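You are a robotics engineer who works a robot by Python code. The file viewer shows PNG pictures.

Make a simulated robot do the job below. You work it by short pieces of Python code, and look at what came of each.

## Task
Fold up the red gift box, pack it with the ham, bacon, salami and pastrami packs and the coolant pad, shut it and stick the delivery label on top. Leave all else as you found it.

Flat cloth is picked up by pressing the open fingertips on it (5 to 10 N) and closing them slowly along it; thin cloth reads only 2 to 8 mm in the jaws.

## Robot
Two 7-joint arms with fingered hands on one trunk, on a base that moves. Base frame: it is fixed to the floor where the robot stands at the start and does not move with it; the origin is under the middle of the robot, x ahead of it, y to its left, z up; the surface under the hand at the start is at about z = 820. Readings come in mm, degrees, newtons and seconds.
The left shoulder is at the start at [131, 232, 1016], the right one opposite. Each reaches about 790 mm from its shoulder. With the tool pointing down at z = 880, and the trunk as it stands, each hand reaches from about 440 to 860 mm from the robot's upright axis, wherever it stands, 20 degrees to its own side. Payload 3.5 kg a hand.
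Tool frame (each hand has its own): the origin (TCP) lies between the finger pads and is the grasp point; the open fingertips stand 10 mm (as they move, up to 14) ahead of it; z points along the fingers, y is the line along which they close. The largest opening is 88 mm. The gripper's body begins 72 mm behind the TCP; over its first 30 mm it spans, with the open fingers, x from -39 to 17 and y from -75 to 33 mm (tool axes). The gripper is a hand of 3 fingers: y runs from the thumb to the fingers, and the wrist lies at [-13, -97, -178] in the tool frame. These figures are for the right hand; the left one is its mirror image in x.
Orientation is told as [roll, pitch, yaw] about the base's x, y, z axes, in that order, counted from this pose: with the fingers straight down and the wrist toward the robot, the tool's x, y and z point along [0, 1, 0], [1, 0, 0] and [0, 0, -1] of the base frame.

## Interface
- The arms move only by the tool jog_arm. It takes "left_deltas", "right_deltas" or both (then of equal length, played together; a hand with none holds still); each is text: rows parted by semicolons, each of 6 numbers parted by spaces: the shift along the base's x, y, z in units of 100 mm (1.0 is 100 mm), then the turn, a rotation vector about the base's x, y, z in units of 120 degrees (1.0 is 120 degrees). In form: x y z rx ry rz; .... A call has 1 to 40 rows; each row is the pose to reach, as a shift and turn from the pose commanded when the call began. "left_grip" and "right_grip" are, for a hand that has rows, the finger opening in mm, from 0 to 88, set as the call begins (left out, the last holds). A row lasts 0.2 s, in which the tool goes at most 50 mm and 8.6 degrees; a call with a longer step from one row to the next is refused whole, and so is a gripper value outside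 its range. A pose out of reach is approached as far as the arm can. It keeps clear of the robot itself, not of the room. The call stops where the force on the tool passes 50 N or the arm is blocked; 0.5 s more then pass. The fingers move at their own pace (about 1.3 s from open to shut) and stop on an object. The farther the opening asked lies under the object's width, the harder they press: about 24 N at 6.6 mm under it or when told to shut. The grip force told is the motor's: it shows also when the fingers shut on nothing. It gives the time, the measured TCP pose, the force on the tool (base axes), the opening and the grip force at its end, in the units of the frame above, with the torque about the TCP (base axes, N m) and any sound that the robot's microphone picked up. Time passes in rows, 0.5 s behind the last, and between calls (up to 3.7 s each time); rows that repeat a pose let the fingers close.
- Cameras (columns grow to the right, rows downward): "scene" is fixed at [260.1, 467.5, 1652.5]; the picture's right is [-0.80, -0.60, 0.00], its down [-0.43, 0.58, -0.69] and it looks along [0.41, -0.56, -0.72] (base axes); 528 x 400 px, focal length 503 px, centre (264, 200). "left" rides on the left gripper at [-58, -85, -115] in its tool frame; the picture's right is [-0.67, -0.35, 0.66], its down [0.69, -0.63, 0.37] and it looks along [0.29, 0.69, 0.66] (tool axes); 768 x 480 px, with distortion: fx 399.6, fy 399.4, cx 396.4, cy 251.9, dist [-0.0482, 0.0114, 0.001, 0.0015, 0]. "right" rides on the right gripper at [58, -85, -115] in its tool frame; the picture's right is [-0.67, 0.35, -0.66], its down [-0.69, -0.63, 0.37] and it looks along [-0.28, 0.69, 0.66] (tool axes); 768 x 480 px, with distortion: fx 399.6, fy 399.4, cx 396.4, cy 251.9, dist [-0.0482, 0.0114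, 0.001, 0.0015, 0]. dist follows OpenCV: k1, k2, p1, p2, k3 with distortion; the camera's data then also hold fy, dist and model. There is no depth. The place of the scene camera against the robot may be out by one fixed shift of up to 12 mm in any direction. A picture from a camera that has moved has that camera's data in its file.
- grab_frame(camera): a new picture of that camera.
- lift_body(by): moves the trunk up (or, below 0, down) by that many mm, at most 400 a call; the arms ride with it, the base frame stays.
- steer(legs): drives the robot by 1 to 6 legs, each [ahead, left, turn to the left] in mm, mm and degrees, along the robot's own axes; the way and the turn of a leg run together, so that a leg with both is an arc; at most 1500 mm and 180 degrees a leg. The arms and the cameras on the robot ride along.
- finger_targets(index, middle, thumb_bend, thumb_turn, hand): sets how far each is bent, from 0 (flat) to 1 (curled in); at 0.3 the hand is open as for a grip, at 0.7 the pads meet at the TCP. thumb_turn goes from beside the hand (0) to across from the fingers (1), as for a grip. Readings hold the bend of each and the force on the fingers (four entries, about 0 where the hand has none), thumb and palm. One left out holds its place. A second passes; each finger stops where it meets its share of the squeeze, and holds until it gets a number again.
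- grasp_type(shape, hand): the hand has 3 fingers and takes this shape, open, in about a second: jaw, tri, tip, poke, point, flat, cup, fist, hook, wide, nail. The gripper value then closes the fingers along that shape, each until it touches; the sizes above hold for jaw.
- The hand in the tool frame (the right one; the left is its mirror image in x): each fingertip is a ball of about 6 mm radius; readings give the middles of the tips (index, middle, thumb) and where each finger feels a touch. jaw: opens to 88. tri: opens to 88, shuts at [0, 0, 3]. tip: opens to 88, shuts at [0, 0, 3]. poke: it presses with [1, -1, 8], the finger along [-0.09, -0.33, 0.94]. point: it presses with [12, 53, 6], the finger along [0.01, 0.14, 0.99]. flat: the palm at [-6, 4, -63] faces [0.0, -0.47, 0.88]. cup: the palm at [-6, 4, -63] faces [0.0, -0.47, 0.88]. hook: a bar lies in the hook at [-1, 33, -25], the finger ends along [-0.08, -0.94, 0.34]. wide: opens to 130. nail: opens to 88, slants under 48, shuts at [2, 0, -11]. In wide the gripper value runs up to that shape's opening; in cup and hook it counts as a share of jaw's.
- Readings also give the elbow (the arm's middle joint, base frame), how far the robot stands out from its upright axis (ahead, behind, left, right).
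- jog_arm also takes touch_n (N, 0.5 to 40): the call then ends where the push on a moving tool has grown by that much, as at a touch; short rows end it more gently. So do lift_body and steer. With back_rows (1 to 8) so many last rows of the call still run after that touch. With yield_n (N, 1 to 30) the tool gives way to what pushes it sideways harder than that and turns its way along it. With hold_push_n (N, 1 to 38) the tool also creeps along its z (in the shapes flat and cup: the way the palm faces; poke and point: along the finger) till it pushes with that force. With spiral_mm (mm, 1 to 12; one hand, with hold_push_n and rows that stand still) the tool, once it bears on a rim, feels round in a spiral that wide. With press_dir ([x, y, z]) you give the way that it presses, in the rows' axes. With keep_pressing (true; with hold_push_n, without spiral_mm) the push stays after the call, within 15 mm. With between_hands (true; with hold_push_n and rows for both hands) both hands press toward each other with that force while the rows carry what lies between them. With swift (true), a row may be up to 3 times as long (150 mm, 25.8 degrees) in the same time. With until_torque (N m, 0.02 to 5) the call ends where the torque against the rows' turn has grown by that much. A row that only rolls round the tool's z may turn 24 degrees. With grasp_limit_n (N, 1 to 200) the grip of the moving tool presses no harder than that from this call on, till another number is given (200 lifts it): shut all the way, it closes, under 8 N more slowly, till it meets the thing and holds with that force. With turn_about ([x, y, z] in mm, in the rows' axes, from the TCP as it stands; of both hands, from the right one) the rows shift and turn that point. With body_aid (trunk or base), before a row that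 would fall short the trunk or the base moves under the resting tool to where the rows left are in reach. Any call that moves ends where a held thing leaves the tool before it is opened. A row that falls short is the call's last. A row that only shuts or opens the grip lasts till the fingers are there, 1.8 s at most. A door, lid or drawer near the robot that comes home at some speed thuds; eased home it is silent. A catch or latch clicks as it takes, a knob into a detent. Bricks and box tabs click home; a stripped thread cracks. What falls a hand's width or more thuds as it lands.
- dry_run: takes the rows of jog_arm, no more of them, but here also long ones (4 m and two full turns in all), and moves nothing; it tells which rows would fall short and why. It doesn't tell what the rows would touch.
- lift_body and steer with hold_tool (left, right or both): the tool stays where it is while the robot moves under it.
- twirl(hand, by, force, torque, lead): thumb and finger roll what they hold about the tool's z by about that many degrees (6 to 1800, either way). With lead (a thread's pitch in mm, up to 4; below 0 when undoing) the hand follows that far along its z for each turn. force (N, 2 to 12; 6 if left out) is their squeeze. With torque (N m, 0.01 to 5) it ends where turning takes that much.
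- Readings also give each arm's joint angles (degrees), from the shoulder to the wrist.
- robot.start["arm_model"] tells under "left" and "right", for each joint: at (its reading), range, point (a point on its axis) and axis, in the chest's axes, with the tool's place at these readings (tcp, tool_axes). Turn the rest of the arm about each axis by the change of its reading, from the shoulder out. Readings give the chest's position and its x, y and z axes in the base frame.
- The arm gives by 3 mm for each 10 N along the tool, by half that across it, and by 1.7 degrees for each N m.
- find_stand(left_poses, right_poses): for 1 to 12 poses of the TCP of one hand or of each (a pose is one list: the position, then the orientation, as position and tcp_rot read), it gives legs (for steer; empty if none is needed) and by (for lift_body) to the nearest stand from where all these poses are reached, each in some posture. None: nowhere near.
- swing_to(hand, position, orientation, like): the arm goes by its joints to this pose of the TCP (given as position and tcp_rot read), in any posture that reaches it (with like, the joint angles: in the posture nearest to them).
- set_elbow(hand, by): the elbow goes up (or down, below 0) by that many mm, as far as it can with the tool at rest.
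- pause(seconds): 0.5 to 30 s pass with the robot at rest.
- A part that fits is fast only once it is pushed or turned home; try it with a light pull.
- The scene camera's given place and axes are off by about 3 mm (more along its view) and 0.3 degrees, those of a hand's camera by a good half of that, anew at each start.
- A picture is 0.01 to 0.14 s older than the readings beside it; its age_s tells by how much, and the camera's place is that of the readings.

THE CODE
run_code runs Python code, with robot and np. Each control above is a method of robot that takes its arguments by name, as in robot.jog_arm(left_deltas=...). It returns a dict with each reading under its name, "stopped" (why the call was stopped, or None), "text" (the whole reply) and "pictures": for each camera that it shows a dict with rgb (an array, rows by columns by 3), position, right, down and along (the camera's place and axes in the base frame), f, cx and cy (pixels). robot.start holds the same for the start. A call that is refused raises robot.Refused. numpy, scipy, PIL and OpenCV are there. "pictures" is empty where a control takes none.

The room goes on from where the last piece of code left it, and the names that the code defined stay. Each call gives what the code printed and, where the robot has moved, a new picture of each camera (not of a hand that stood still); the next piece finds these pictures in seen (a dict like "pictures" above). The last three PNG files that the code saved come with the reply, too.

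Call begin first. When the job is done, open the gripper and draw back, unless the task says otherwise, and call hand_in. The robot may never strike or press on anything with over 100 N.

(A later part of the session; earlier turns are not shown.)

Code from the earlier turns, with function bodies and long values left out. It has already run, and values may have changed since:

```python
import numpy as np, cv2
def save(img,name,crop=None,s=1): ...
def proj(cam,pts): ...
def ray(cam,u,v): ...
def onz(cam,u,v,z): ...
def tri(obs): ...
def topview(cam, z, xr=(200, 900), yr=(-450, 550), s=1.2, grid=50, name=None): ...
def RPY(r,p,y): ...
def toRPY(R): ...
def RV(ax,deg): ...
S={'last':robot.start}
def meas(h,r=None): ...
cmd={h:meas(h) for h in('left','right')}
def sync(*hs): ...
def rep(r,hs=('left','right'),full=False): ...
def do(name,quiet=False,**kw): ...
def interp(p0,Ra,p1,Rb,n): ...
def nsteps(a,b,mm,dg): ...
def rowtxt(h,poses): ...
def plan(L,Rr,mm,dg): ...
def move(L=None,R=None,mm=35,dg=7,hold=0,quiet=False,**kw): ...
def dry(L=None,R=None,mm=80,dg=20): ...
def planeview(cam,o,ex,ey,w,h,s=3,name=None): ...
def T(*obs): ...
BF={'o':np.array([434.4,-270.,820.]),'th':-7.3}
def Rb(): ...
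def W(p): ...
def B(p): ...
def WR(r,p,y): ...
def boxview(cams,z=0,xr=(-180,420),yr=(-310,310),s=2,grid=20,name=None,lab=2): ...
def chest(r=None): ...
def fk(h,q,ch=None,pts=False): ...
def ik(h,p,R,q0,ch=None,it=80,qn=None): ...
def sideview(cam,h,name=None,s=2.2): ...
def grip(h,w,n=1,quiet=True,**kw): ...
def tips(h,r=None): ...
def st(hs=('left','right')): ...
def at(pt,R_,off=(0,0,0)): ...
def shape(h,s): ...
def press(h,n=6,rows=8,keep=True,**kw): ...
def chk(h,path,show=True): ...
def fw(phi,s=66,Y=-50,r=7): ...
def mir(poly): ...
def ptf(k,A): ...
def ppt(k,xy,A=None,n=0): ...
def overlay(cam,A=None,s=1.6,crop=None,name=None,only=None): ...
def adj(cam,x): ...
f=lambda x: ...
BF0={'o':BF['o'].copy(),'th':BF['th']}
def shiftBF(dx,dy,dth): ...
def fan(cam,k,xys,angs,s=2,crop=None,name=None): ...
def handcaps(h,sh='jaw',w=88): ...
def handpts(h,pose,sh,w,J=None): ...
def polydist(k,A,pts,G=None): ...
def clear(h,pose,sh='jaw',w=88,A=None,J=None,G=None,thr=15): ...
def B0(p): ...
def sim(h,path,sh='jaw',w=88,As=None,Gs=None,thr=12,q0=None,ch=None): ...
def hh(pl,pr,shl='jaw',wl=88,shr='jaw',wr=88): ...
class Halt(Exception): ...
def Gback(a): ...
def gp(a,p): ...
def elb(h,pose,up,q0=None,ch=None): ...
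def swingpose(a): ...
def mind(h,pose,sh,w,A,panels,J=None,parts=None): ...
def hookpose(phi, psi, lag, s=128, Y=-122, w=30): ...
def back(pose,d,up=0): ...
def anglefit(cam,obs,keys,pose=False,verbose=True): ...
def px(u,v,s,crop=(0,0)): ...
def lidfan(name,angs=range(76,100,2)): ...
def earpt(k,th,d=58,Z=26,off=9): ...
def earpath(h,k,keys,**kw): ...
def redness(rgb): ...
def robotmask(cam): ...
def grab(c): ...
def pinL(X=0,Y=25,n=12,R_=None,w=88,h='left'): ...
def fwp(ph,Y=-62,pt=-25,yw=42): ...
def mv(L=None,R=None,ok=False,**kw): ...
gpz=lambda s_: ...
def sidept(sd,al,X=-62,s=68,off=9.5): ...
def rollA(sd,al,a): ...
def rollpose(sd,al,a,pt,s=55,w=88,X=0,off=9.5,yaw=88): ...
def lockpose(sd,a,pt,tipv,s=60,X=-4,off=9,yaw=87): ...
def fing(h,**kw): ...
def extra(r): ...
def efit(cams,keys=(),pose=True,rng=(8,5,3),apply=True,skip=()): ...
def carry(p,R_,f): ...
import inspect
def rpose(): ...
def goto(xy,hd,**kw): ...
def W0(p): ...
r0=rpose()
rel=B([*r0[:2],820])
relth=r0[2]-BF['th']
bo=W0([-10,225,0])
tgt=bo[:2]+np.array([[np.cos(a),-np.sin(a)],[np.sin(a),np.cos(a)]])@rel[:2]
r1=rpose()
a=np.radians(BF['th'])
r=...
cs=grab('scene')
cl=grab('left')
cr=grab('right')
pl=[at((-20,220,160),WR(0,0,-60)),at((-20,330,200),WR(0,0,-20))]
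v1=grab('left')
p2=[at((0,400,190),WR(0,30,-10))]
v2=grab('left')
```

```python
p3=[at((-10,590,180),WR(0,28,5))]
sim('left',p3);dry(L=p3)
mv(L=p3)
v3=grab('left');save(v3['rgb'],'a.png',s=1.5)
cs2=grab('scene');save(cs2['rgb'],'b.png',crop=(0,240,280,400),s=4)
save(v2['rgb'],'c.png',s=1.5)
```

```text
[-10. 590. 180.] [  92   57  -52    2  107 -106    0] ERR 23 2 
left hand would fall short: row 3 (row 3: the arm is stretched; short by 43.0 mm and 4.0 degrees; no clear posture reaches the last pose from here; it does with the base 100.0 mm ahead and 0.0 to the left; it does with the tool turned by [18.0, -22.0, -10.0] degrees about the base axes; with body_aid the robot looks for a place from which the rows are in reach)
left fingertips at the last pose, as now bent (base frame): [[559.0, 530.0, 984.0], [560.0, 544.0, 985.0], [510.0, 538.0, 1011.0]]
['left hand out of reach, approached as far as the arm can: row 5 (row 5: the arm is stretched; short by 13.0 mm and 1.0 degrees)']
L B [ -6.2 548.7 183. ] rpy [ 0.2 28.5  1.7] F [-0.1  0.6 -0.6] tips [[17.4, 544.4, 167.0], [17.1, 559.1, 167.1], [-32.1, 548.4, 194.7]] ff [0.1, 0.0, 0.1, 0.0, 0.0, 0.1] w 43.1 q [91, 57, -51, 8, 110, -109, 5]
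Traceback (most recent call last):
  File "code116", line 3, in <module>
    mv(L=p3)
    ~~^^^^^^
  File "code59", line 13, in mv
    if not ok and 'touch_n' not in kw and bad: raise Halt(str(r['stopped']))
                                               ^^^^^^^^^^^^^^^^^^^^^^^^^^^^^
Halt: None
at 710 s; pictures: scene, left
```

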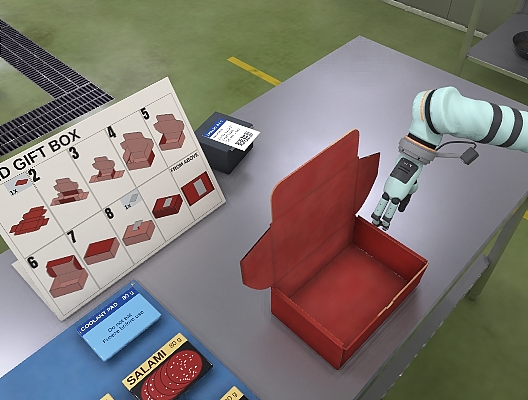

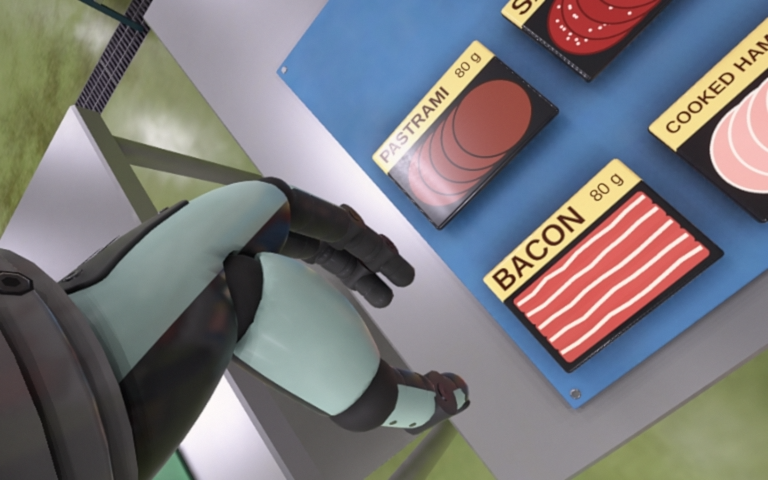

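```python
v3=grab('left');cs2=grab('scene')
# coarse corners (top face) in raw pixels
C={'ham':[(v2,[(580,138),(697,201),(582,347),(481,276)]),(v1,[(573,297),(705,361),None,(488,443)])],
   'salami':[(v2,[(427,56),(517,103),(429,236),(351,183)]),(v1,[(447,238),(517,271),None,(384,344)])],
   'bacon':[(v3,[(615,158),(724,252),(570,371),(483,280)]),(v2,[(461,304),(558,377),None,None])],
   'pastrami':[(v3,[(476,40),(559,107),(440,228),(372,158)])],
   'pad':[(v2,[None,(381,31),(311,152),(252,112)])]}
for k,v in C.items():
    if len(v)>1:
        for i in range(4):
            o=[(c,*p[i]) for c,p in v if p[i]]
            if len(o)>1: p,e=tri(o);print(k,i,B(p).round(1),np.round(e,1))
print(B(tri([(v2,582,347),(v3,763,221)])[0]),B(tri([(v2,481,276),(v3,648,128)])[0]),B(tri([(v2,429,236),(v3,588,80)])[0]))
print('screw',B(tri([(v2,724,209),(v1,750,368)])[0]))
boxview(v2,z=20,xr=(-120,360),yr=(200,640),s=2.2,name='a.png')
boxview(v3,z=20,xr=(-120,360),yr=(200,640),s=2.2,name='b.png')
boxview(cs2,z=20,xr=(-120,360),yr=(200,640),s=2.2,name='c.png')
```

```text
ham 0 [ 13.8 276.6  29.1] [0.9 0.9]
ham 1 [-70.7 273.8  24.2] [0.2 0.2]
ham 3 [ 11.  398.1  29.6] [0.6 0.6]
salami 0 [149.7 280.3  31.6] [0.8 0.8]
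salami 1 [ 66.2 277.5  27.9] [0.4 0.4]
salami 3 [143.8 399.1  37.5] [0.8 0.8]
bacon 0 [ 10.8 426.1  22.7] [0.6 0.6]
bacon 1 [-76.7 423.4  23.3] [0.8 0.8]
[-76.  395.7  21.3] [ 11.5 398.8  22. ] [ 65.5 399.   17.9]
screw [-88.3 265.2  10. ]
at 710 s; pictures: a.png, b.png, c.png
```

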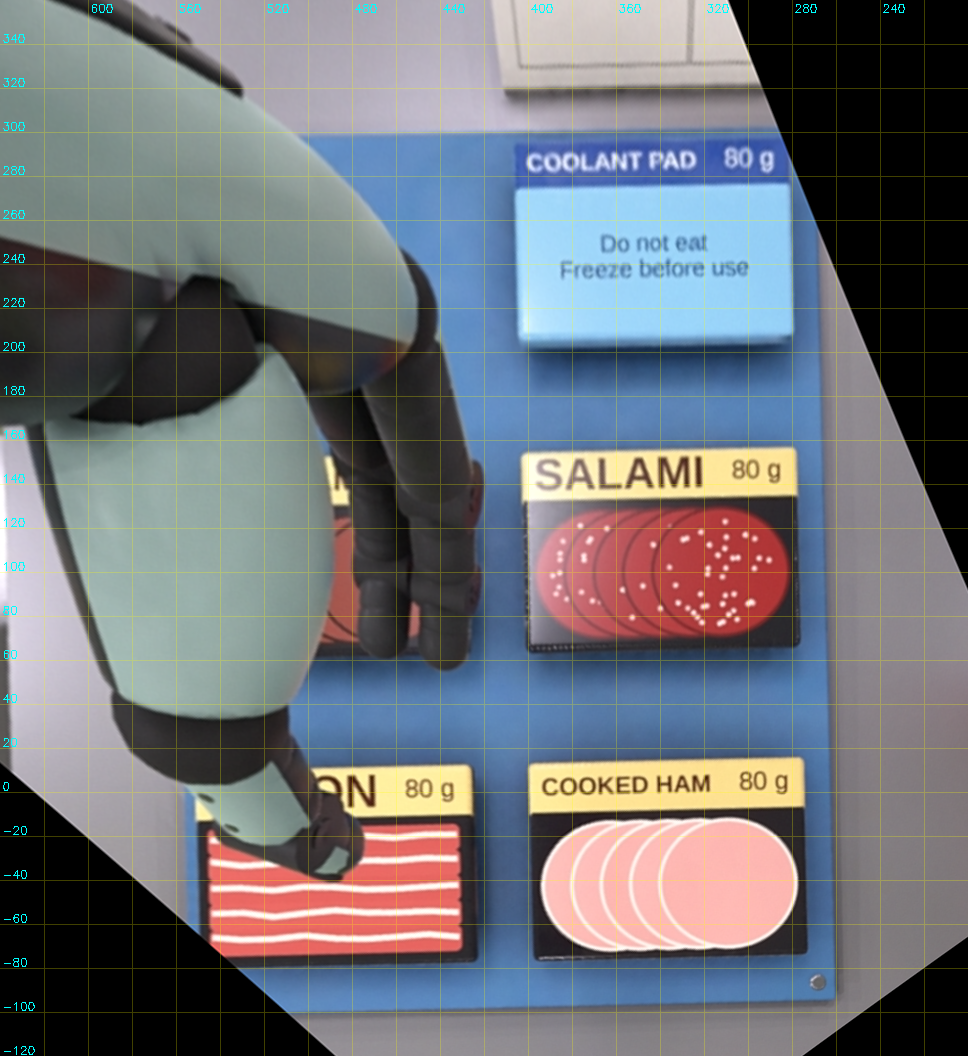

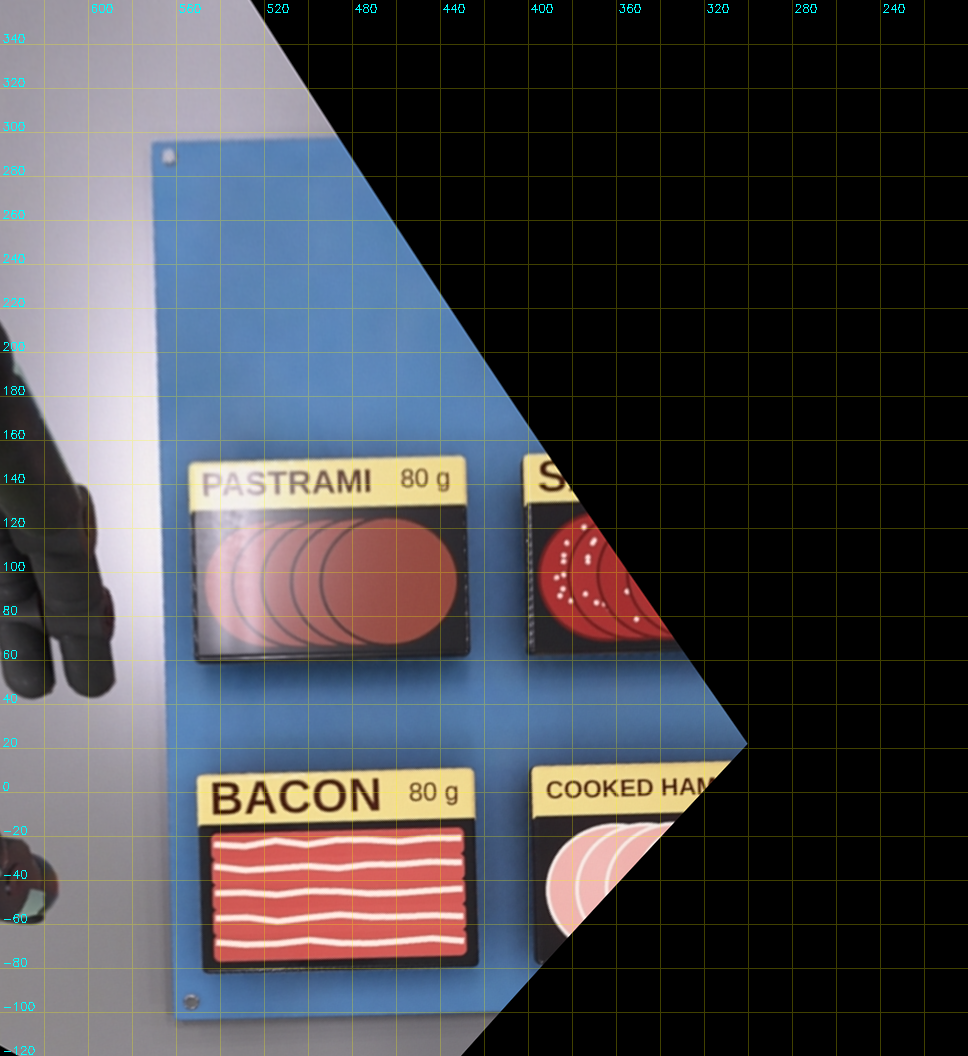

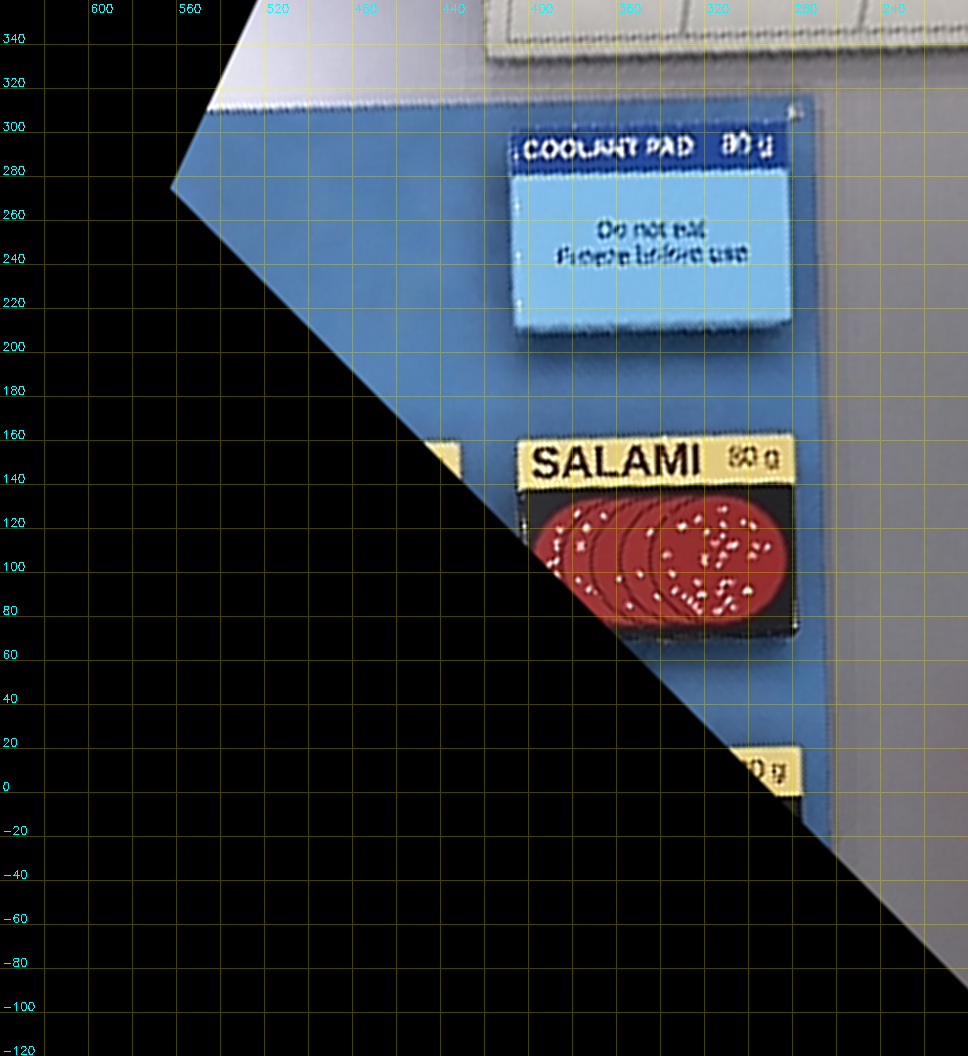

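```python
pl=[at((-90,400,170),WR(0,15,-5))];prr=[at((-20,-200,150),WR(0,0,75)),at((-90,-350,150),WR(0,-5,65))]
sim('left',pl);sim('right',prr);dry(L=pl,R=prr)
mv(L=pl,R=prr)
goto(W([-470,125,0]),BF['th']+1)
print(B([*rpose()[:2],820]),B(S['last']['chest position']))
```

```text
[-90. 400. 170.] [ 170   37   40    2  164 -164 -167] ERR 858 90 
[ -20. -200.  150.] [ 61  62 -37  96 123 -86  -7]  
[ -90. -350.  150.] [ 23  89 -12 106 139 -71 -27]  
every row is in reach
left fingertips at the last pose, as now bent (base frame): [[450.0, 347.0, 979.0], [453.0, 360.0, 979.0], [398.0, 364.0, 995.0]]
right fingertips at the last pose, as now bent (base frame): [[326.0, -353.0, 968.0], [338.0, -361.0, 969.0], [299.0, -404.0, 964.0]]
L B [-94.1 395.3 170.1] rpy [-0.1 15.  -5.1] F [-0.8  0.2  0.4] tips [[-68.2, 388.0, 160.0], [-66.8, 402.6, 160.1], [-122.0, 398.2, 175.4]] ff [0.0, 0.0, 0.0, 0.1, 0.1, 0.0] w 43.1 q [52, 94, -37, 105, 115, -84, 45]
R B [ -94.  -350.2  151.6] rpy [ 0.1 -5.1 64.8] F [ 0.4 -0.9  0.4] tips [[-86.5, -322.5, 150.0], [-74.6, -329.0, 151.0], [-106.4, -375.6, 145.4]] ff [0.0, 0.0, 0.0, 0.0, 0.1, 0.0] w 43.2 q [21, 90, -10, 108, 139, -70, -27]
leg [ 84.  150.2  -1.5]
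None [  9.9 144.5  -7.6]
L B [ -2.8 531.1 169.5] rpy [ 0.  15.  -6.9] F [-0.1  1.1 -0.3] tips [[22.9, 522.9, 159.4], [24.8, 537.5, 159.5], [-30.5, 534.9, 174.8]] ff [0.0, 0.0, 0.1, 0.1, 0.1, 0.0] w 43.1 q [52, 94, -37, 105, 115, -84, 45]
R B [ -27.7 -213.6  151.4] rpy [ 0.  -5.1 63.1] F [ 0.2  0.  -0.5] tips [[-19.4, -186.1, 149.8], [-7.6, -193.0, 150.8], [-40.8, -238.6, 145.2]] ff [0.1, 0.1, 0.1, 0.0, 0.0, 0.0] w 43.2 q [21, 90, -10, 108, 139, -70, -27]
[-471.8  124.3    0. ] [-454.1  123.7  317.6]
at 715 s; pictures: scene, right, left
```

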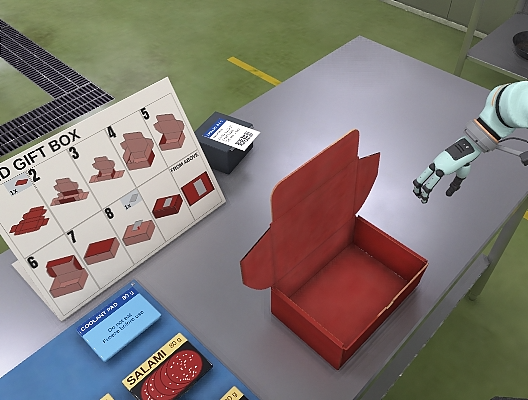

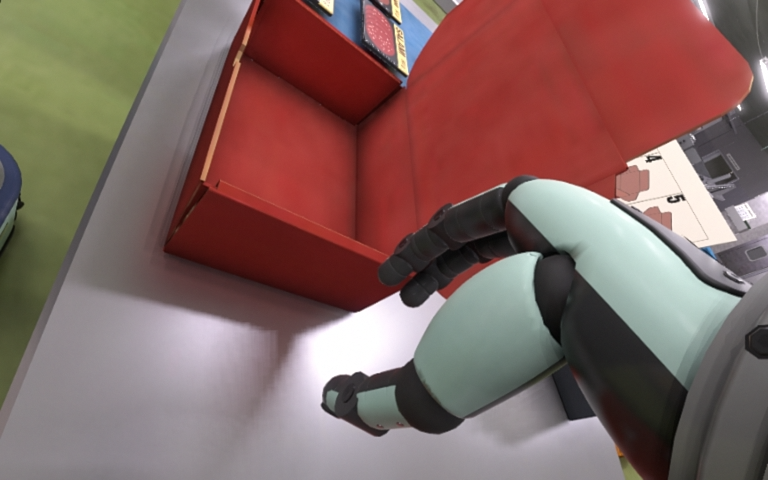

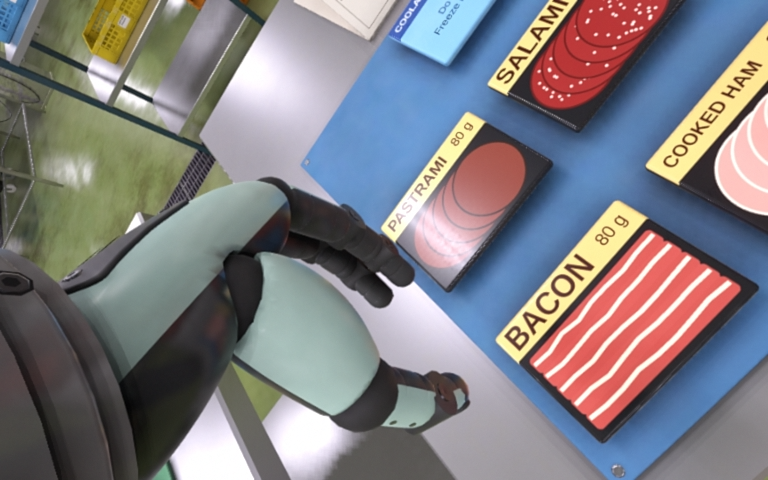

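```python
v4=grab('left')
shape('left','wide')
for w in(130,115,105,95,86):
    r=grip('left',w);print(w,r['left_width'],r['left_fingertips'],r['left_bend'])
grip('left',110)
p=[at((-31,337,110),WR(0,0,1.2))]
sim('left',p);dry(L=p)
mv(L=p)
v5=grab('left')
boxview(v5,z=22,xr=(-120,320),yr=(200,600),s=2.2,name='a.png')
```

```text
130 129.5 [[-5.7, 70.3, -11.3], [9.2, 70.7, -11.4], [-0.1, -70.5, -13.4]] [0.13, 0.15, 0.0, 1.0]
115 113.1 [[-5.0, 60.4, -4.1], [8.7, 62.3, -4.4], [-1.5, -62.4, -5.1]] [0.23, 0.22, 0.0, 1.0]
105 103.9 [[-5.6, 53.6, -1.0], [9.2, 58.0, -2.1], [0.4, -53.4, -0.8]] [0.28, 0.25, 0.08, 1.0]
95 91.1 [[-4.6, 51.7, 1.0], [9.7, 54.3, 2.3], [-0.5, -53.0, 0.2]] [0.28, 0.28, 0.25, 0.97]
86 86.1 [[-4.3, 49.4, 2.1], [9.1, 49.5, 2.9], [-0.5, -50.2, 1.0]] [0.32, 0.31, 0.11, 0.99]
[-31. 337. 110.] [ 58  72 -50 135  77 -99 106]  
every row is in reach
left fingertips at the last pose, as now bent (base frame): [[537.0, 276.0, 934.0], [538.0, 290.0, 933.0], [415.0, 297.0, 935.0]]
L B [-31.8 339.7 110.1] rpy [ 0.2 -0.2  1.1] F [-0.3 -0.3  0.2] tips [[29.6, 335.5, 115.3], [29.2, 349.9, 113.0], [-94.2, 338.2, 114.5]] ff [0.1, 0.0, 0.0, 0.0, 0.0, 0.0] w 110.0 q [58, 73, -49, 136, 78, -99, 106]
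at 725 s; pictures: scene, left, a.png
```

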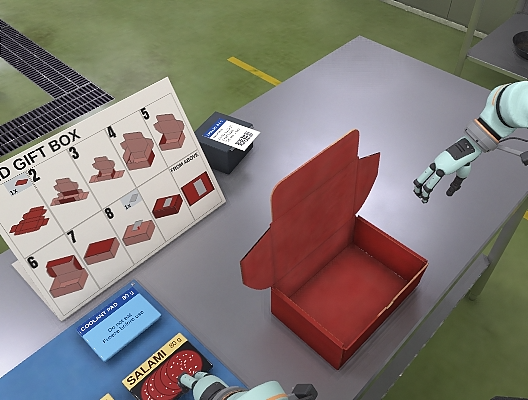

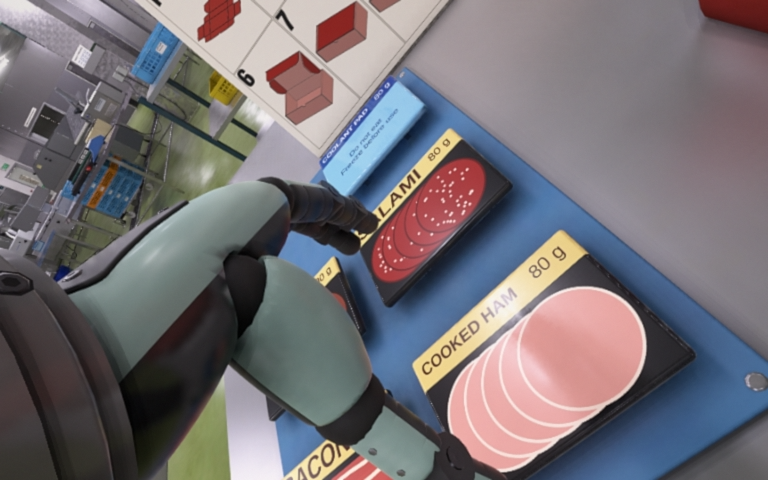

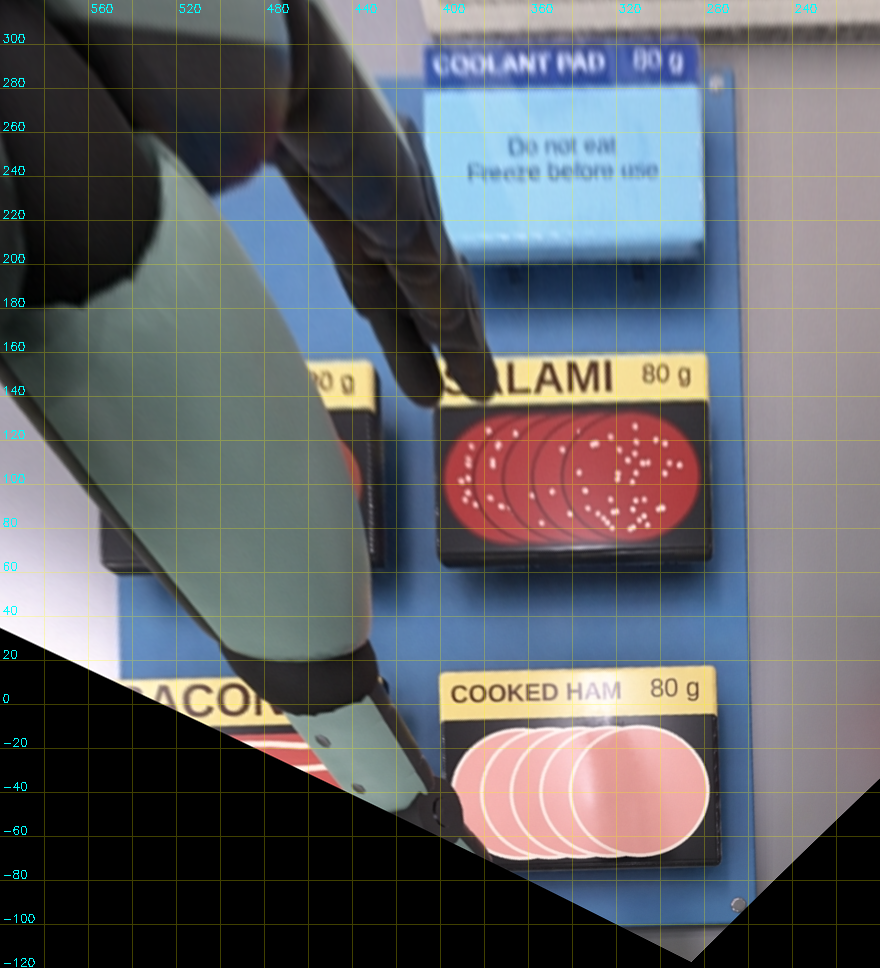

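```python
def patch(cam,z,xr,yr,s=2):
    return cv2.cvtColor(boxview(cam,z=z,xr=xr,yr=yr,s=s,grid=0),cv2.COLOR_RGB2GRAY).astype(np.float32)
def zmatch(c1,c2,xr,yr,zs=np.arange(10,40,1.)):
    o=[]
    for z in zs:
        a=patch(c1,z,(xr[0]-6,xr[1]+6),(yr[0]-6,yr[1]+6));b=patch(c2,z,xr,yr)
        m=cv2.matchTemplate(a,b,cv2.TM_CCOEFF_NORMED);i,j=np.unravel_index(m.argmax(),m.shape)
        o.append((z,round(float(m.max()),2),(12-i)/2,(12-j)/2))
    return o
for nm,c1,c2,xr,yr in[('sal v2 v5',v2,v5,(70,155),(280,360)),('ham v2 v5',v2,v5,(-60,15),(275,380)),('pad v2 v5',v2,v5,(215,295),(285,390)),('sal v1 v5',v1,v5,(90,155),(280,360)),('bac v3 v4',v3,v4,(-70,10),(430,540)),('pas v3 v4',v3,v4,(70,150),(435,540))]:
    print(nm,[(z,a,b) for z,m,a,b in zmatch(c1,c2,xr,yr,np.arange(16,34,3.))])
save(v5['rgb'],'a.png',crop=(300,50,560,330),s=4)
```

```text
sal v2 v5 [(np.float64(16.0), np.float64(-6.0), np.float64(-2.5)), (np.float64(19.0), np.float64(-6.0), np.float64(-2.0)), (np.float64(22.0), np.float64(-4.0), np.float64(-1.0)), (np.float64(25.0), np.float64(-2.0), np.float64(0.0)), (np.float64(28.0), np.float64(0.0), np.float64(1.0)), (np.float64(31.0), np.float64(2.0), np.float64(2.0))]
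ham v2 v5 [(np.float64(16.0), np.float64(-5.0), np.float64(-2.0)), (np.float64(19.0), np.float64(-3.5), np.float64(-1.0)), (np.float64(22.0), np.float64(-2.5), np.float64(-0.5)), (np.float64(25.0), np.float64(-0.5), np.float64(0.5)), (np.float64(28.0), np.float64(0.5), np.float64(1.5)), (np.float64(31.0), np.float64(2.0), np.float64(2.0))]
pad v2 v5 [(np.float64(16.0), np.float64(-6.0), np.float64(-4.5)), (np.float64(19.0), np.float64(-6.0), np.float64(-2.5)), (np.float64(22.0), np.float64(-6.0), np.float64(-1.5)), (np.float64(25.0), np.float64(-3.5), np.float64(-0.5)), (np.float64(28.0), np.float64(-0.5), np.float64(0.5)), (np.float64(31.0), np.float64(2.5), np.float64(1.5))]
sal v1 v5 [(np.float64(16.0), np.float64(-1.5), np.float64(-0.5)), (np.float64(19.0), np.float64(-0.5), np.float64(-0.5)), (np.float64(22.0), np.float64(0.5), np.float64(0.0)), (np.float64(25.0), np.float64(1.5), np.float64(0.5)), (np.float64(28.0), np.float64(2.5), np.float64(1.0)), (np.float64(31.0), np.float64(3.5), np.float64(1.5))]
bac v3 v4 [(np.float64(16.0), np.float64(-2.5), np.float64(1.5)), (np.float64(19.0), np.float64(-2.0), np.float64(1.5)), (np.float64(22.0), np.float64(-1.5), np.float64(1.5)), (np.float64(25.0), np.float64(-1.0), np.float64(1.5)), (np.float64(28.0), np.float64(-1.0), np.float64(2.0)), (np.float64(31.0), np.float64(-0.5), np.float64(2.0))]
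pas v3 v4 [(np.float64(16.0), np.float64(-3.0), np.float64(1.5)), (np.float64(19.0), np.float64(-2.5), np.float64(1.5)), (np.float64(22.0), np.float64(-2.0), np.float64(2.0)), (np.float64(25.0), np.float64(-1.5), np.float64(2.0)), (np.float64(28.0), np.float64(-1.0), np.float64(2.0)), (np.float64(31.0), np.float64(-0.5), np.float64(2.0))]
at 725 s; pictures: a.png
```

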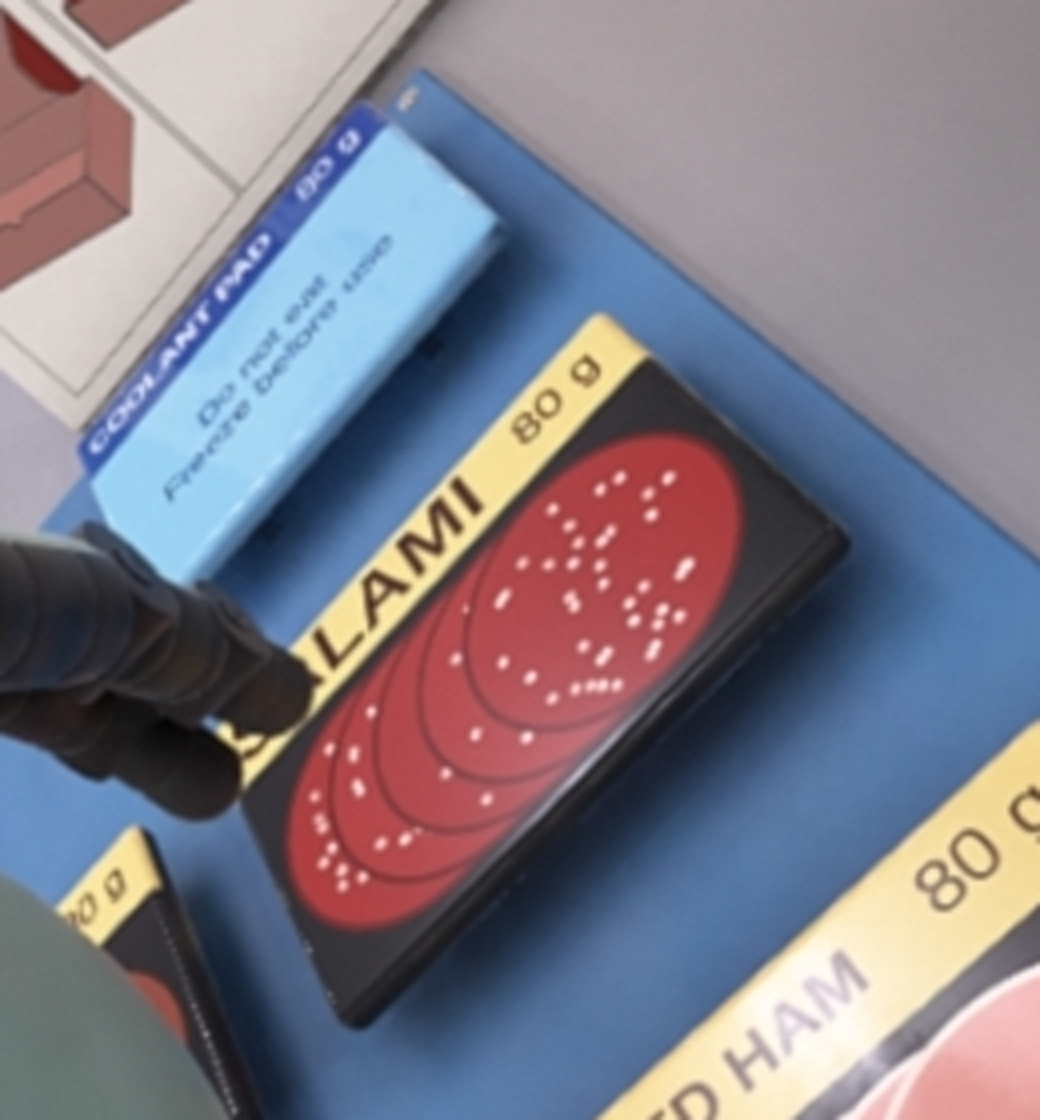

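```python
R0=WR(0,0,1.2)
mv(L=at((-31,337,55),R0),left_grip=40,mm=15)
r=mv(L=at((-31,337,25),R0),mm=2,touch_n=1.5)
print(r['left_fingertips'],r['left_touch'])
r=do('pause',quiet=True,seconds=.5);st(['left']);print(r['left_mean force'])
mv(L=at((-31,337,60),R0),mm=10,ok=True)
grip('left',104)
v6=grab('left')
boxview(v6,z=27,xr=(-120,200),yr=(240,460),s=3,name='a.png')
```

```text
L B [-30.3 336.1  56.2] rpy [-0.1  0.4  1.1] F [-0.1 -0.  -0.9] tips [[-4.4, 328.6, 53.1], [-2.4, 342.2, 52.7], [-60.3, 339.4, 53.6]] ff [0.1, 0.1, 0.0, 0.0, 0.0, 0.1] w 46.3 q [51, 68, -53, 133, 66, -95, 105]
["stopped in row 11 (left hand): the force on the tool changed by as much as was asked; the commanded pose now lies on the row's line, as far along as the tool got"]
L B [-31.  334.7  35.3] rpy [0.  0.3 5.4] F [-0.5  0.3  1.7] tips [[-5.1, 329.0, 32.3], [-5.6, 343.8, 32.5], [-57.1, 336.1, 32.7]] ff [0.6, 0.2, 0.0, 0.1, 0.3, 0.1] w 39.7 q [49, 66, -54, 132, 63, -99, 111]
[[-4.8, 26.1, 2.9], [10.0, 25.1, 2.7], [0.6, -26.1, 2.7]] [[-8.1, 27.1, 9.6], None, [-3.0, -29.9, 9.6]]
L B [-30.7 334.9  35.3] rpy [-0.4  0.   6. ] F [0.1 0.2 2. ] tips [[-4.7, 329.5, 32.5], [-5.4, 344.3, 32.6], [-58.5, 335.5, 33.4]] ff [0.1, 0.0, 0.0, 0.1, 0.9, 0.0] w 40.0 q [49, 66, -54, 132, 62, -99, 111]
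[0.18, -0.07, 0.88]
L B [-30.6 336.3  62. ] rpy [-0.1 -0.3  8.9] F [0.5 0.2 0.4] tips [[-4.3, 332.2, 59.2], [-5.8, 347.0, 59.4], [-58.4, 335.4, 59.9]] ff [0.1, 0.1, 0.0, 0.0, 0.0, 0.0] w 40.2 q [52, 66, -53, 134, 69, -106, 117]
at 736 s; pictures: scene, left, a.png
```

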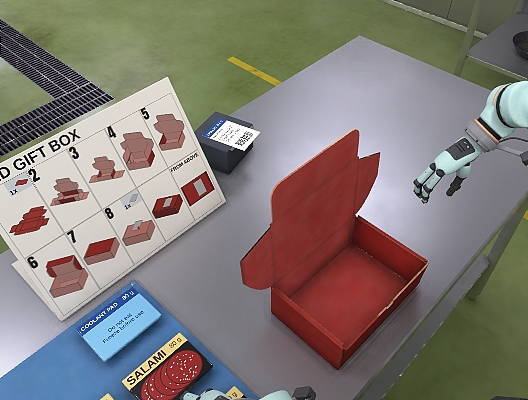

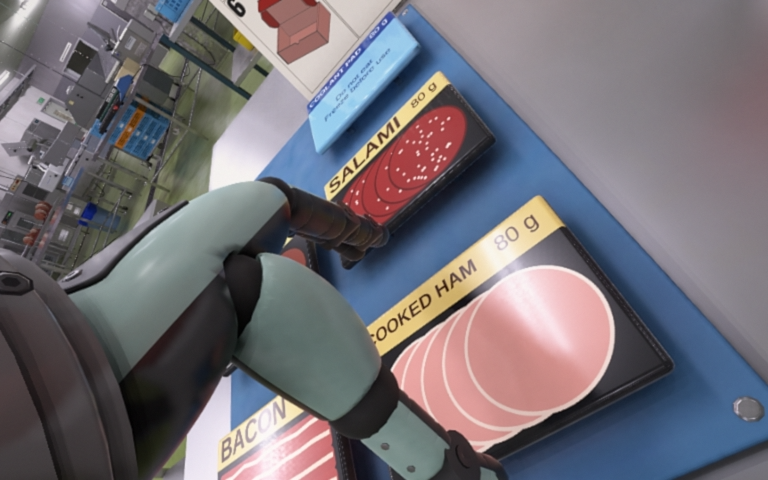

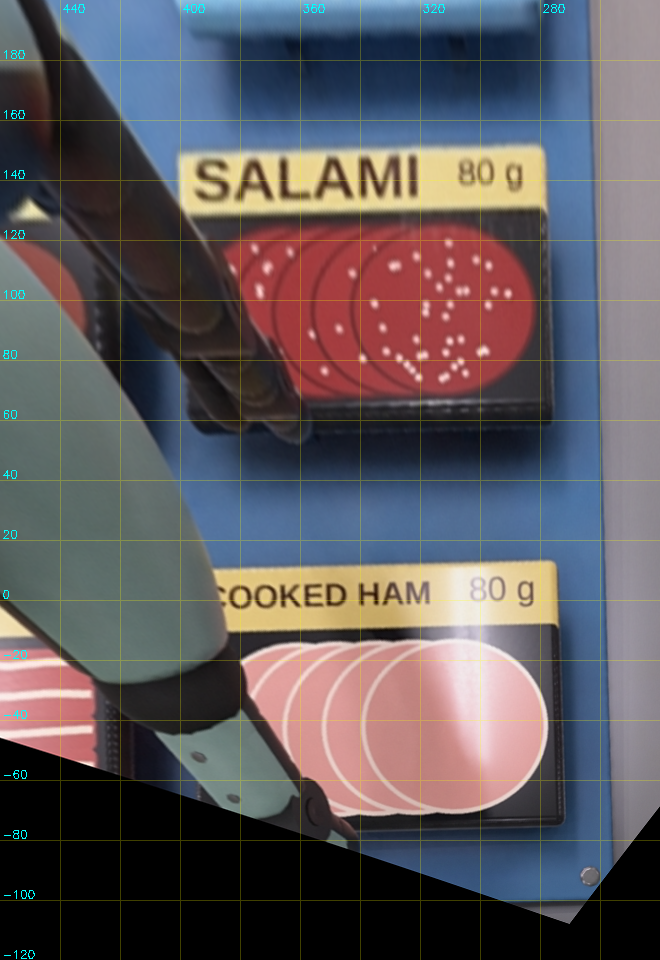

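```python
mv(L=at((-10,337,110),WR(0,0,-5)),ok=True)
goto(W([-535,130,0]),BF['th']+1)
PK5={'ham':(-31,335),'bacon':(-35,485),'salami':(107.5,339),'pastrami':(104,488),'pad':(247,342)}
RP=WR(0,0,-90)
def pathfor(k,z=12):
    x,y=PK5[k]
    return [at((x,y,100),R0),at((x,y,21),R0),at((x,y,125),R0),at((-10,260,135),WR(0,0,-60)),at((-5,120,135),RP),at((4,0,125),RP),at((4,0,z),RP)]
for k in PK5:
    print(k);sim('left',pathfor(k));dry(L=pathfor(k))
```

```text
L B [ -9.  337.8 110.5] rpy [ 0.  -0.4 -4.8] F [-0.3 -0.1  0.7] tips [[42.9, 321.4, 110.9], [49.4, 334.1, 111.7], [-66.1, 349.5, 113.3]] ff [0.1, 0.1, 0.0, 0.0, 0.1, 0.1] w 99.7 q [56, 72, -47, 131, 77, -93, 94]
leg [-62.9   7.    0.1]
None [-51.  156.1  -7.7]
L B [-72.9 344.8 112.5] rpy [-0.1 -0.4 -4.7] F [-0.6 -0.5  0.1] tips [[-21.0, 328.4, 112.9], [-14.5, 341.1, 113.7], [-130.1, 356.4, 115.3]] ff [0.0, 0.0, 0.0, 0.0, 0.0, 0.0] w 99.7 q [56, 72, -47, 131, 77, -93, 94]
R B [ -90.4 -207.5  151.4] rpy [ 0.  -5.1 63.1] F [ 0.5 -0.7  0.3] tips [[-78.6, -181.4, 149.8], [-67.8, -189.7, 150.7], [-106.6, -230.7, 145.2]] ff [0.0, 0.0, 0.1, 0.0, 0.1, 0.0] w 43.2 q [21, 90, -10, 107, 139, -70, -27]
ham
[-31. 335. 100.] [ 60  63 -50 120  75 -96  96]  
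[-31. 335.  21.] [ 52  59 -53 115  60 -88  94]  index-table:12 middle-table:12
[-31. 335. 125.] [ 62  64 -48 121  79 -99  97]  
[-10. 260. 135.] [ 65  53 -42  97 111 -82   5]  
[ -5. 120. 135.] [ 79  28 -48  72 122 -93 -18]  
[  4.   0. 125.] [ 89   7 -49  46 116 -88 -24]  wristbody-tuck:12
[ 4.  0. 12.] [ 81   0 -50  33 110 -78 -40]  index-floor:1 middle-floor:1 thumb-floor:2 index-table:3 middle-table:3 wristbody-lid:3 thumb-table:4 wristbody-DL:6
every row is in reach
left fingertips at the last pose, as now bent (base frame): [[450.0, -103.0, 832.0], [463.0, -109.0, 833.0], [471.0, 7.0, 835.0]]
bacon
[-35. 485. 100.] [ 44  85 -39 115  78 -68  68]  
[-35. 485.  21.] [ 37  78 -43 110  64 -62  68]  index-table:12 middle-table:12
[-35. 485. 125.] [ 46  87 -39 115  82 -70  68]  
[-10. 260. 135.] [ 67  54 -45  97 111 -79   4]  
[ -5. 120. 135.] [ 80  29 -50  72 123 -91 -18]  
[  4.   0. 125.] [ 89   8 -51  46 118 -86 -24]  wristbody-tuck:12
[ 4.  0. 12.] [ 82   0 -52  33 112 -77 -41]  index-floor:1 middle-floor:1 thumb-floor:2 index-table:3 middle-table:3 wristbody-lid:3 thumb-table:4 wristbody-DL:6
every row is in reach
left fingertips at the last pose, as now bent (base frame): [[450.0, -103.0, 832.0], [463.0, -109.0, 833.0], [471.0, 7.0, 835.0]]
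salami
[107. 339. 100.] [ 69  48 -50  83  72 -84  71]  
[107. 339.  21.] [ 63  44 -52  78  62 -74  69]  index-table:12 middle-table:12
[107. 339. 125.] [ 71  49 -49  83  75 -87  72]  
[-10. 260. 135.] [ 65  53 -42  97 111 -82   5]  
[ -5. 120. 135.] [ 79  28 -47  72 122 -93 -17]  
[  4.   0. 125.] [ 89   7 -49  46 116 -88 -24]  wristbody-tuck:12
[ 4.  0. 12.] [ 81   0 -50  33 110 -78 -40]  index-floor:1 middle-floor:1 thumb-floor:2 index-table:3 middle-table:3 wristbody-lid:3 thumb-table:4 wristbody-DL:6
every row is in reach
left fingertips at the last pose, as now bent (base frame): [[450.0, -103.0, 832.0], [463.0, -109.0, 833.0], [471.0, 7.0, 835.0]]
pastrami
[104. 488. 100.] [ 62  62 -44  77  80 -72  48]  
[104. 488.  21.] [ 56  57 -45  72  72 -62  45]  index-table:12 middle-table:12
[104. 488. 125.] [ 64  63 -43  78  83 -75  49]  
[-10. 260. 135.] [ 66  53 -43  97 111 -81   5]  
[ -5. 120. 135.] [ 79  28 -48  72 122 -93 -18]  
[  4.   0. 125.] [ 89   7 -50  46 116 -87 -24]  wristbody-tuck:12
[ 4.  0. 12.] [ 81   0 -51  33 110 -78 -41]  index-floor:1 middle-floor:1 thumb-floor:2 index-table:3 middle-table:3 wristbody-lid:3 thumb-table:4 wristbody-DL:6
every row is in reach
left fingertips at the last pose, as now bent (base frame): [[450.0, -103.0, 832.0], [463.0, -109.0, 833.0], [471.0, 7.0, 835.0]]
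pad
[247. 342. 100.] [ 93  17 -49   2  75 -55  20] ERR 28 2 
[247. 342.  21.] [ 85  14 -56   2  78 -46  19] ERR 43 2 index-table:12 middle-table:12
[247. 342. 125.] [ 95  17 -57   2  85 -58  20] ERR 28 1 
[-10. 260. 135.] [   0  147   87    2   88  -87 -172] ERR 904 131 
[ -5. 120. 135.] [ 114  147  119    2  117  -83 -172] ERR 1253 112 
[  4.   0. 125.] [ 170  147  111    2  103  -77 -172] ERR 1243 92 
[ 4.  0. 12.] [ 170  147  112    2  100  -77 -172] ERR 1248 93 index-floor:1 middle-floor:1 thumb-floor:2 index-table:3 middle-table:3 thumb-table:4
left hand would fall short: row 5, 6, 7, 8 (row 5: the arm is stretched; short by 23.0 mm and 1.0 degrees; another posture of the arm reaches the last pose; with body_aid the robot looks for a place from which the rows are in reach)
left fingertips at the last pose, as now bent (base frame): [[450.0, -103.0, 832.0], [463.0, -109.0, 833.0], [471.0, 7.0, 835.0]]
at 739 s; pictures: scene, right, left
```

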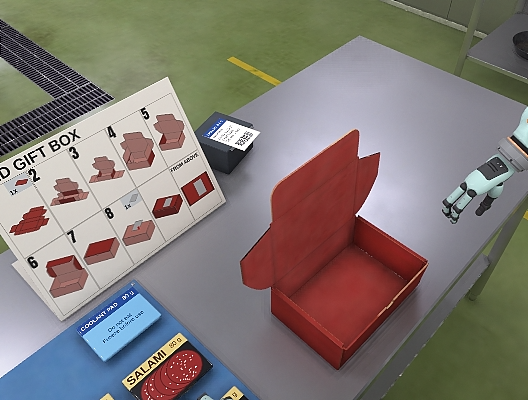

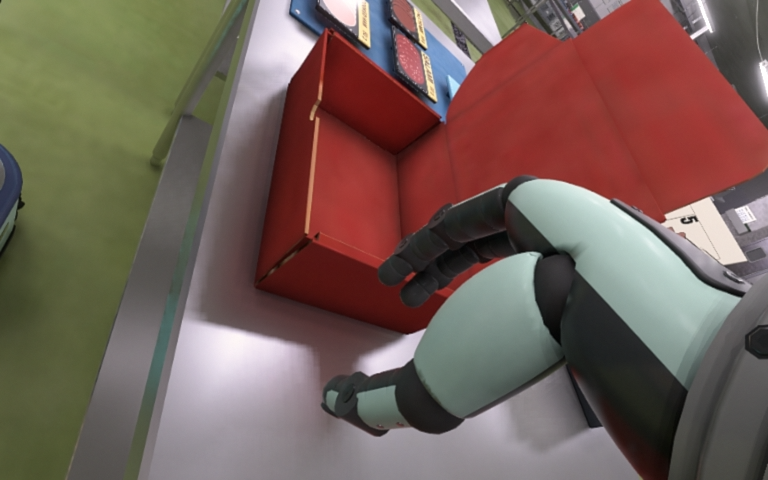

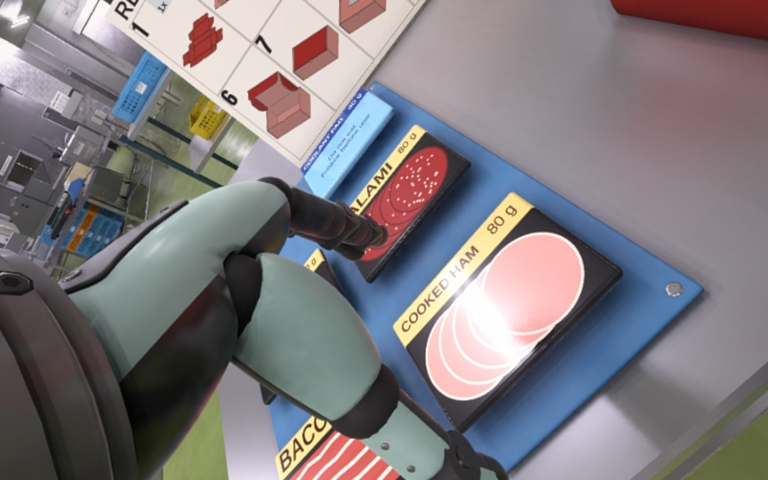

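```python
goto(W([-530,70,0]),BF['th']+1)
R0=WR(0,0,1.2);RP=WR(0,0,-88.5)
def pathfor(k,z=12):
    x,y=PK5[k]
    return [at((x,y,100),R0),at((x,y,21),R0),at((x,y,125),R0),at((-15,260,135),WR(0,0,-60)),at((-8,120,135),RP),at((0,8,125),RP),at((0,8,z),RP)]
for k in('ham','bacon','pastrami'):
    sim('left',pathfor(k));dry(L=pathfor(k))
mv(L=at((-31,335,62),R0),left_grip=104)
v=grab('left');boxview(v,z=26,xr=(-120,60),yr=(240,430),s=4,name='a.png',grid=10)
```

```text
leg [  2.8 -56.7   0.2]
None [-56.3 103.7  -7.6]
L B [-67.2 285.2 113. ] rpy [ 0.  -0.3 -4.5] F [-0.2 -0.5  0.3] tips [[-15.2, 269.0, 113.3], [-8.8, 281.7, 114.1], [-124.4, 296.6, 115.9]] ff [0.1, 0.1, 0.0, 0.0, 0.0, 0.1] w 99.7 q [56, 72, -47, 131, 77, -93, 94]
R B [ -86.7 -266.8  150.5] rpy [ 0.2 -5.1 63.2] F [-0.1 -0.  -0.3] tips [[-75.1, -240.5, 148.9], [-64.2, -248.8, 149.8], [-102.9, -289.9, 144.3]] ff [0.0, 0.0, 0.0, 0.1, 0.0, 0.0] w 43.2 q [21, 90, -10, 108, 139, -70, -27]
[-31. 335. 100.] [ 52  74 -44 120  76 -79  76]  
[-31. 335.  21.] [ 44  68 -47 115  62 -72  74]  index-table:12 middle-table:12
[-31. 335. 125.] [ 54  76 -42 120  80 -82  76]  
[-15. 260. 135.] [ 62  61 -41  96 123 -83 -10]  
[ -8. 120. 135.] [ 77  37 -48  77 131 -97 -24]  
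[  0.   8. 125.] [ 84  19 -51  61 124 -92 -25]  wristbody-tuck:6
[ 0.  8. 12.] [ 75  13 -53  52 115 -84 -39]  wristbody-lid:-2 wristbody-DL:0 index-floor:1 middle-floor:1 thumb-floor:2 index-table:3 middle-table:3 thumb-table:4 forearm-lid:10 forearm-DL:12
every row is in reach
left fingertips at the last pose, as now bent (base frame): [[440.0, -89.0, 832.0], [452.0, -97.0, 833.0], [473.0, 18.0, 835.0]]
[-35. 485. 100.] [ 37  93 -37 107  88 -52  41]  
[-35. 485.  21.] [ 32  84 -40 103  75 -46  42]  index-table:12 middle-table:12
[-35. 485. 125.] [ 39  95 -36 108  93 -54  41]  
[-15. 260. 135.] [ 63  61 -42  96 123 -83 -11]  
[ -8. 120. 135.] [ 77  37 -49  77 131 -96 -25]  
[  0.   8. 125.] [ 84  20 -52  61 124 -91 -25]  wristbody-tuck:6
[ 0.  8. 12.] [ 75  13 -53  52 116 -83 -39]  wristbody-lid:-2 wristbody-DL:0 index-floor:1 middle-floor:1 thumb-floor:2 index-table:3 middle-table:3 thumb-table:4 forearm-lid:10 forearm-DL:12
every row is in reach
left fingertips at the last pose, as now bent (base frame): [[440.0, -89.0, 832.0], [452.0, -97.0, 833.0], [473.0, 18.0, 835.0]]
[104. 488. 100.] [ 59  66 -41  70  91 -66  25]  
[104. 488.  21.] [ 54  60 -42  64  86 -57  19]  index-table:12 middle-table:12
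[104. 488. 125.] [ 61  67 -40  70  93 -70  26]  
[-15. 260. 135.] [ 61  60 -39  96 122 -85 -10]  
[ -8. 120. 135.] [ 76  36 -47  77 130 -98 -24]  
[  0.   8. 125.] [ 83  19 -50  61 123 -93 -25]  wristbody-tuck:6
[ 0.  8. 12.] [ 74  13 -51  52 114 -85 -38]  wristbody-lid:-2 wristbody-DL:0 index-floor:1 middle-floor:1 thumb-floor:2 index-table:3 middle-table:3 thumb-table:4 forearm-lid:10 forearm-DL:12
every row is in reach
left fingertips at the last pose, as now bent (base frame): [[440.0, -89.0, 832.0], [452.0, -97.0, 833.0], [473.0, 18.0, 835.0]]
L B [-30.6 337.3  61.4] rpy [-0.2  0.1  0.9] F [ 0.6 -0.3  0.2] tips [[20.8, 319.3, 61.4], [27.7, 331.9, 62.1], [-87.4, 350.6, 64.6]] ff [0.0, 0.1, 0.1, 0.0, 0.1, 0.1] w 99.7 q [49, 71, -47, 120, 68, -82, 86]
at 742 s; pictures: scene, right, left, a.png
```

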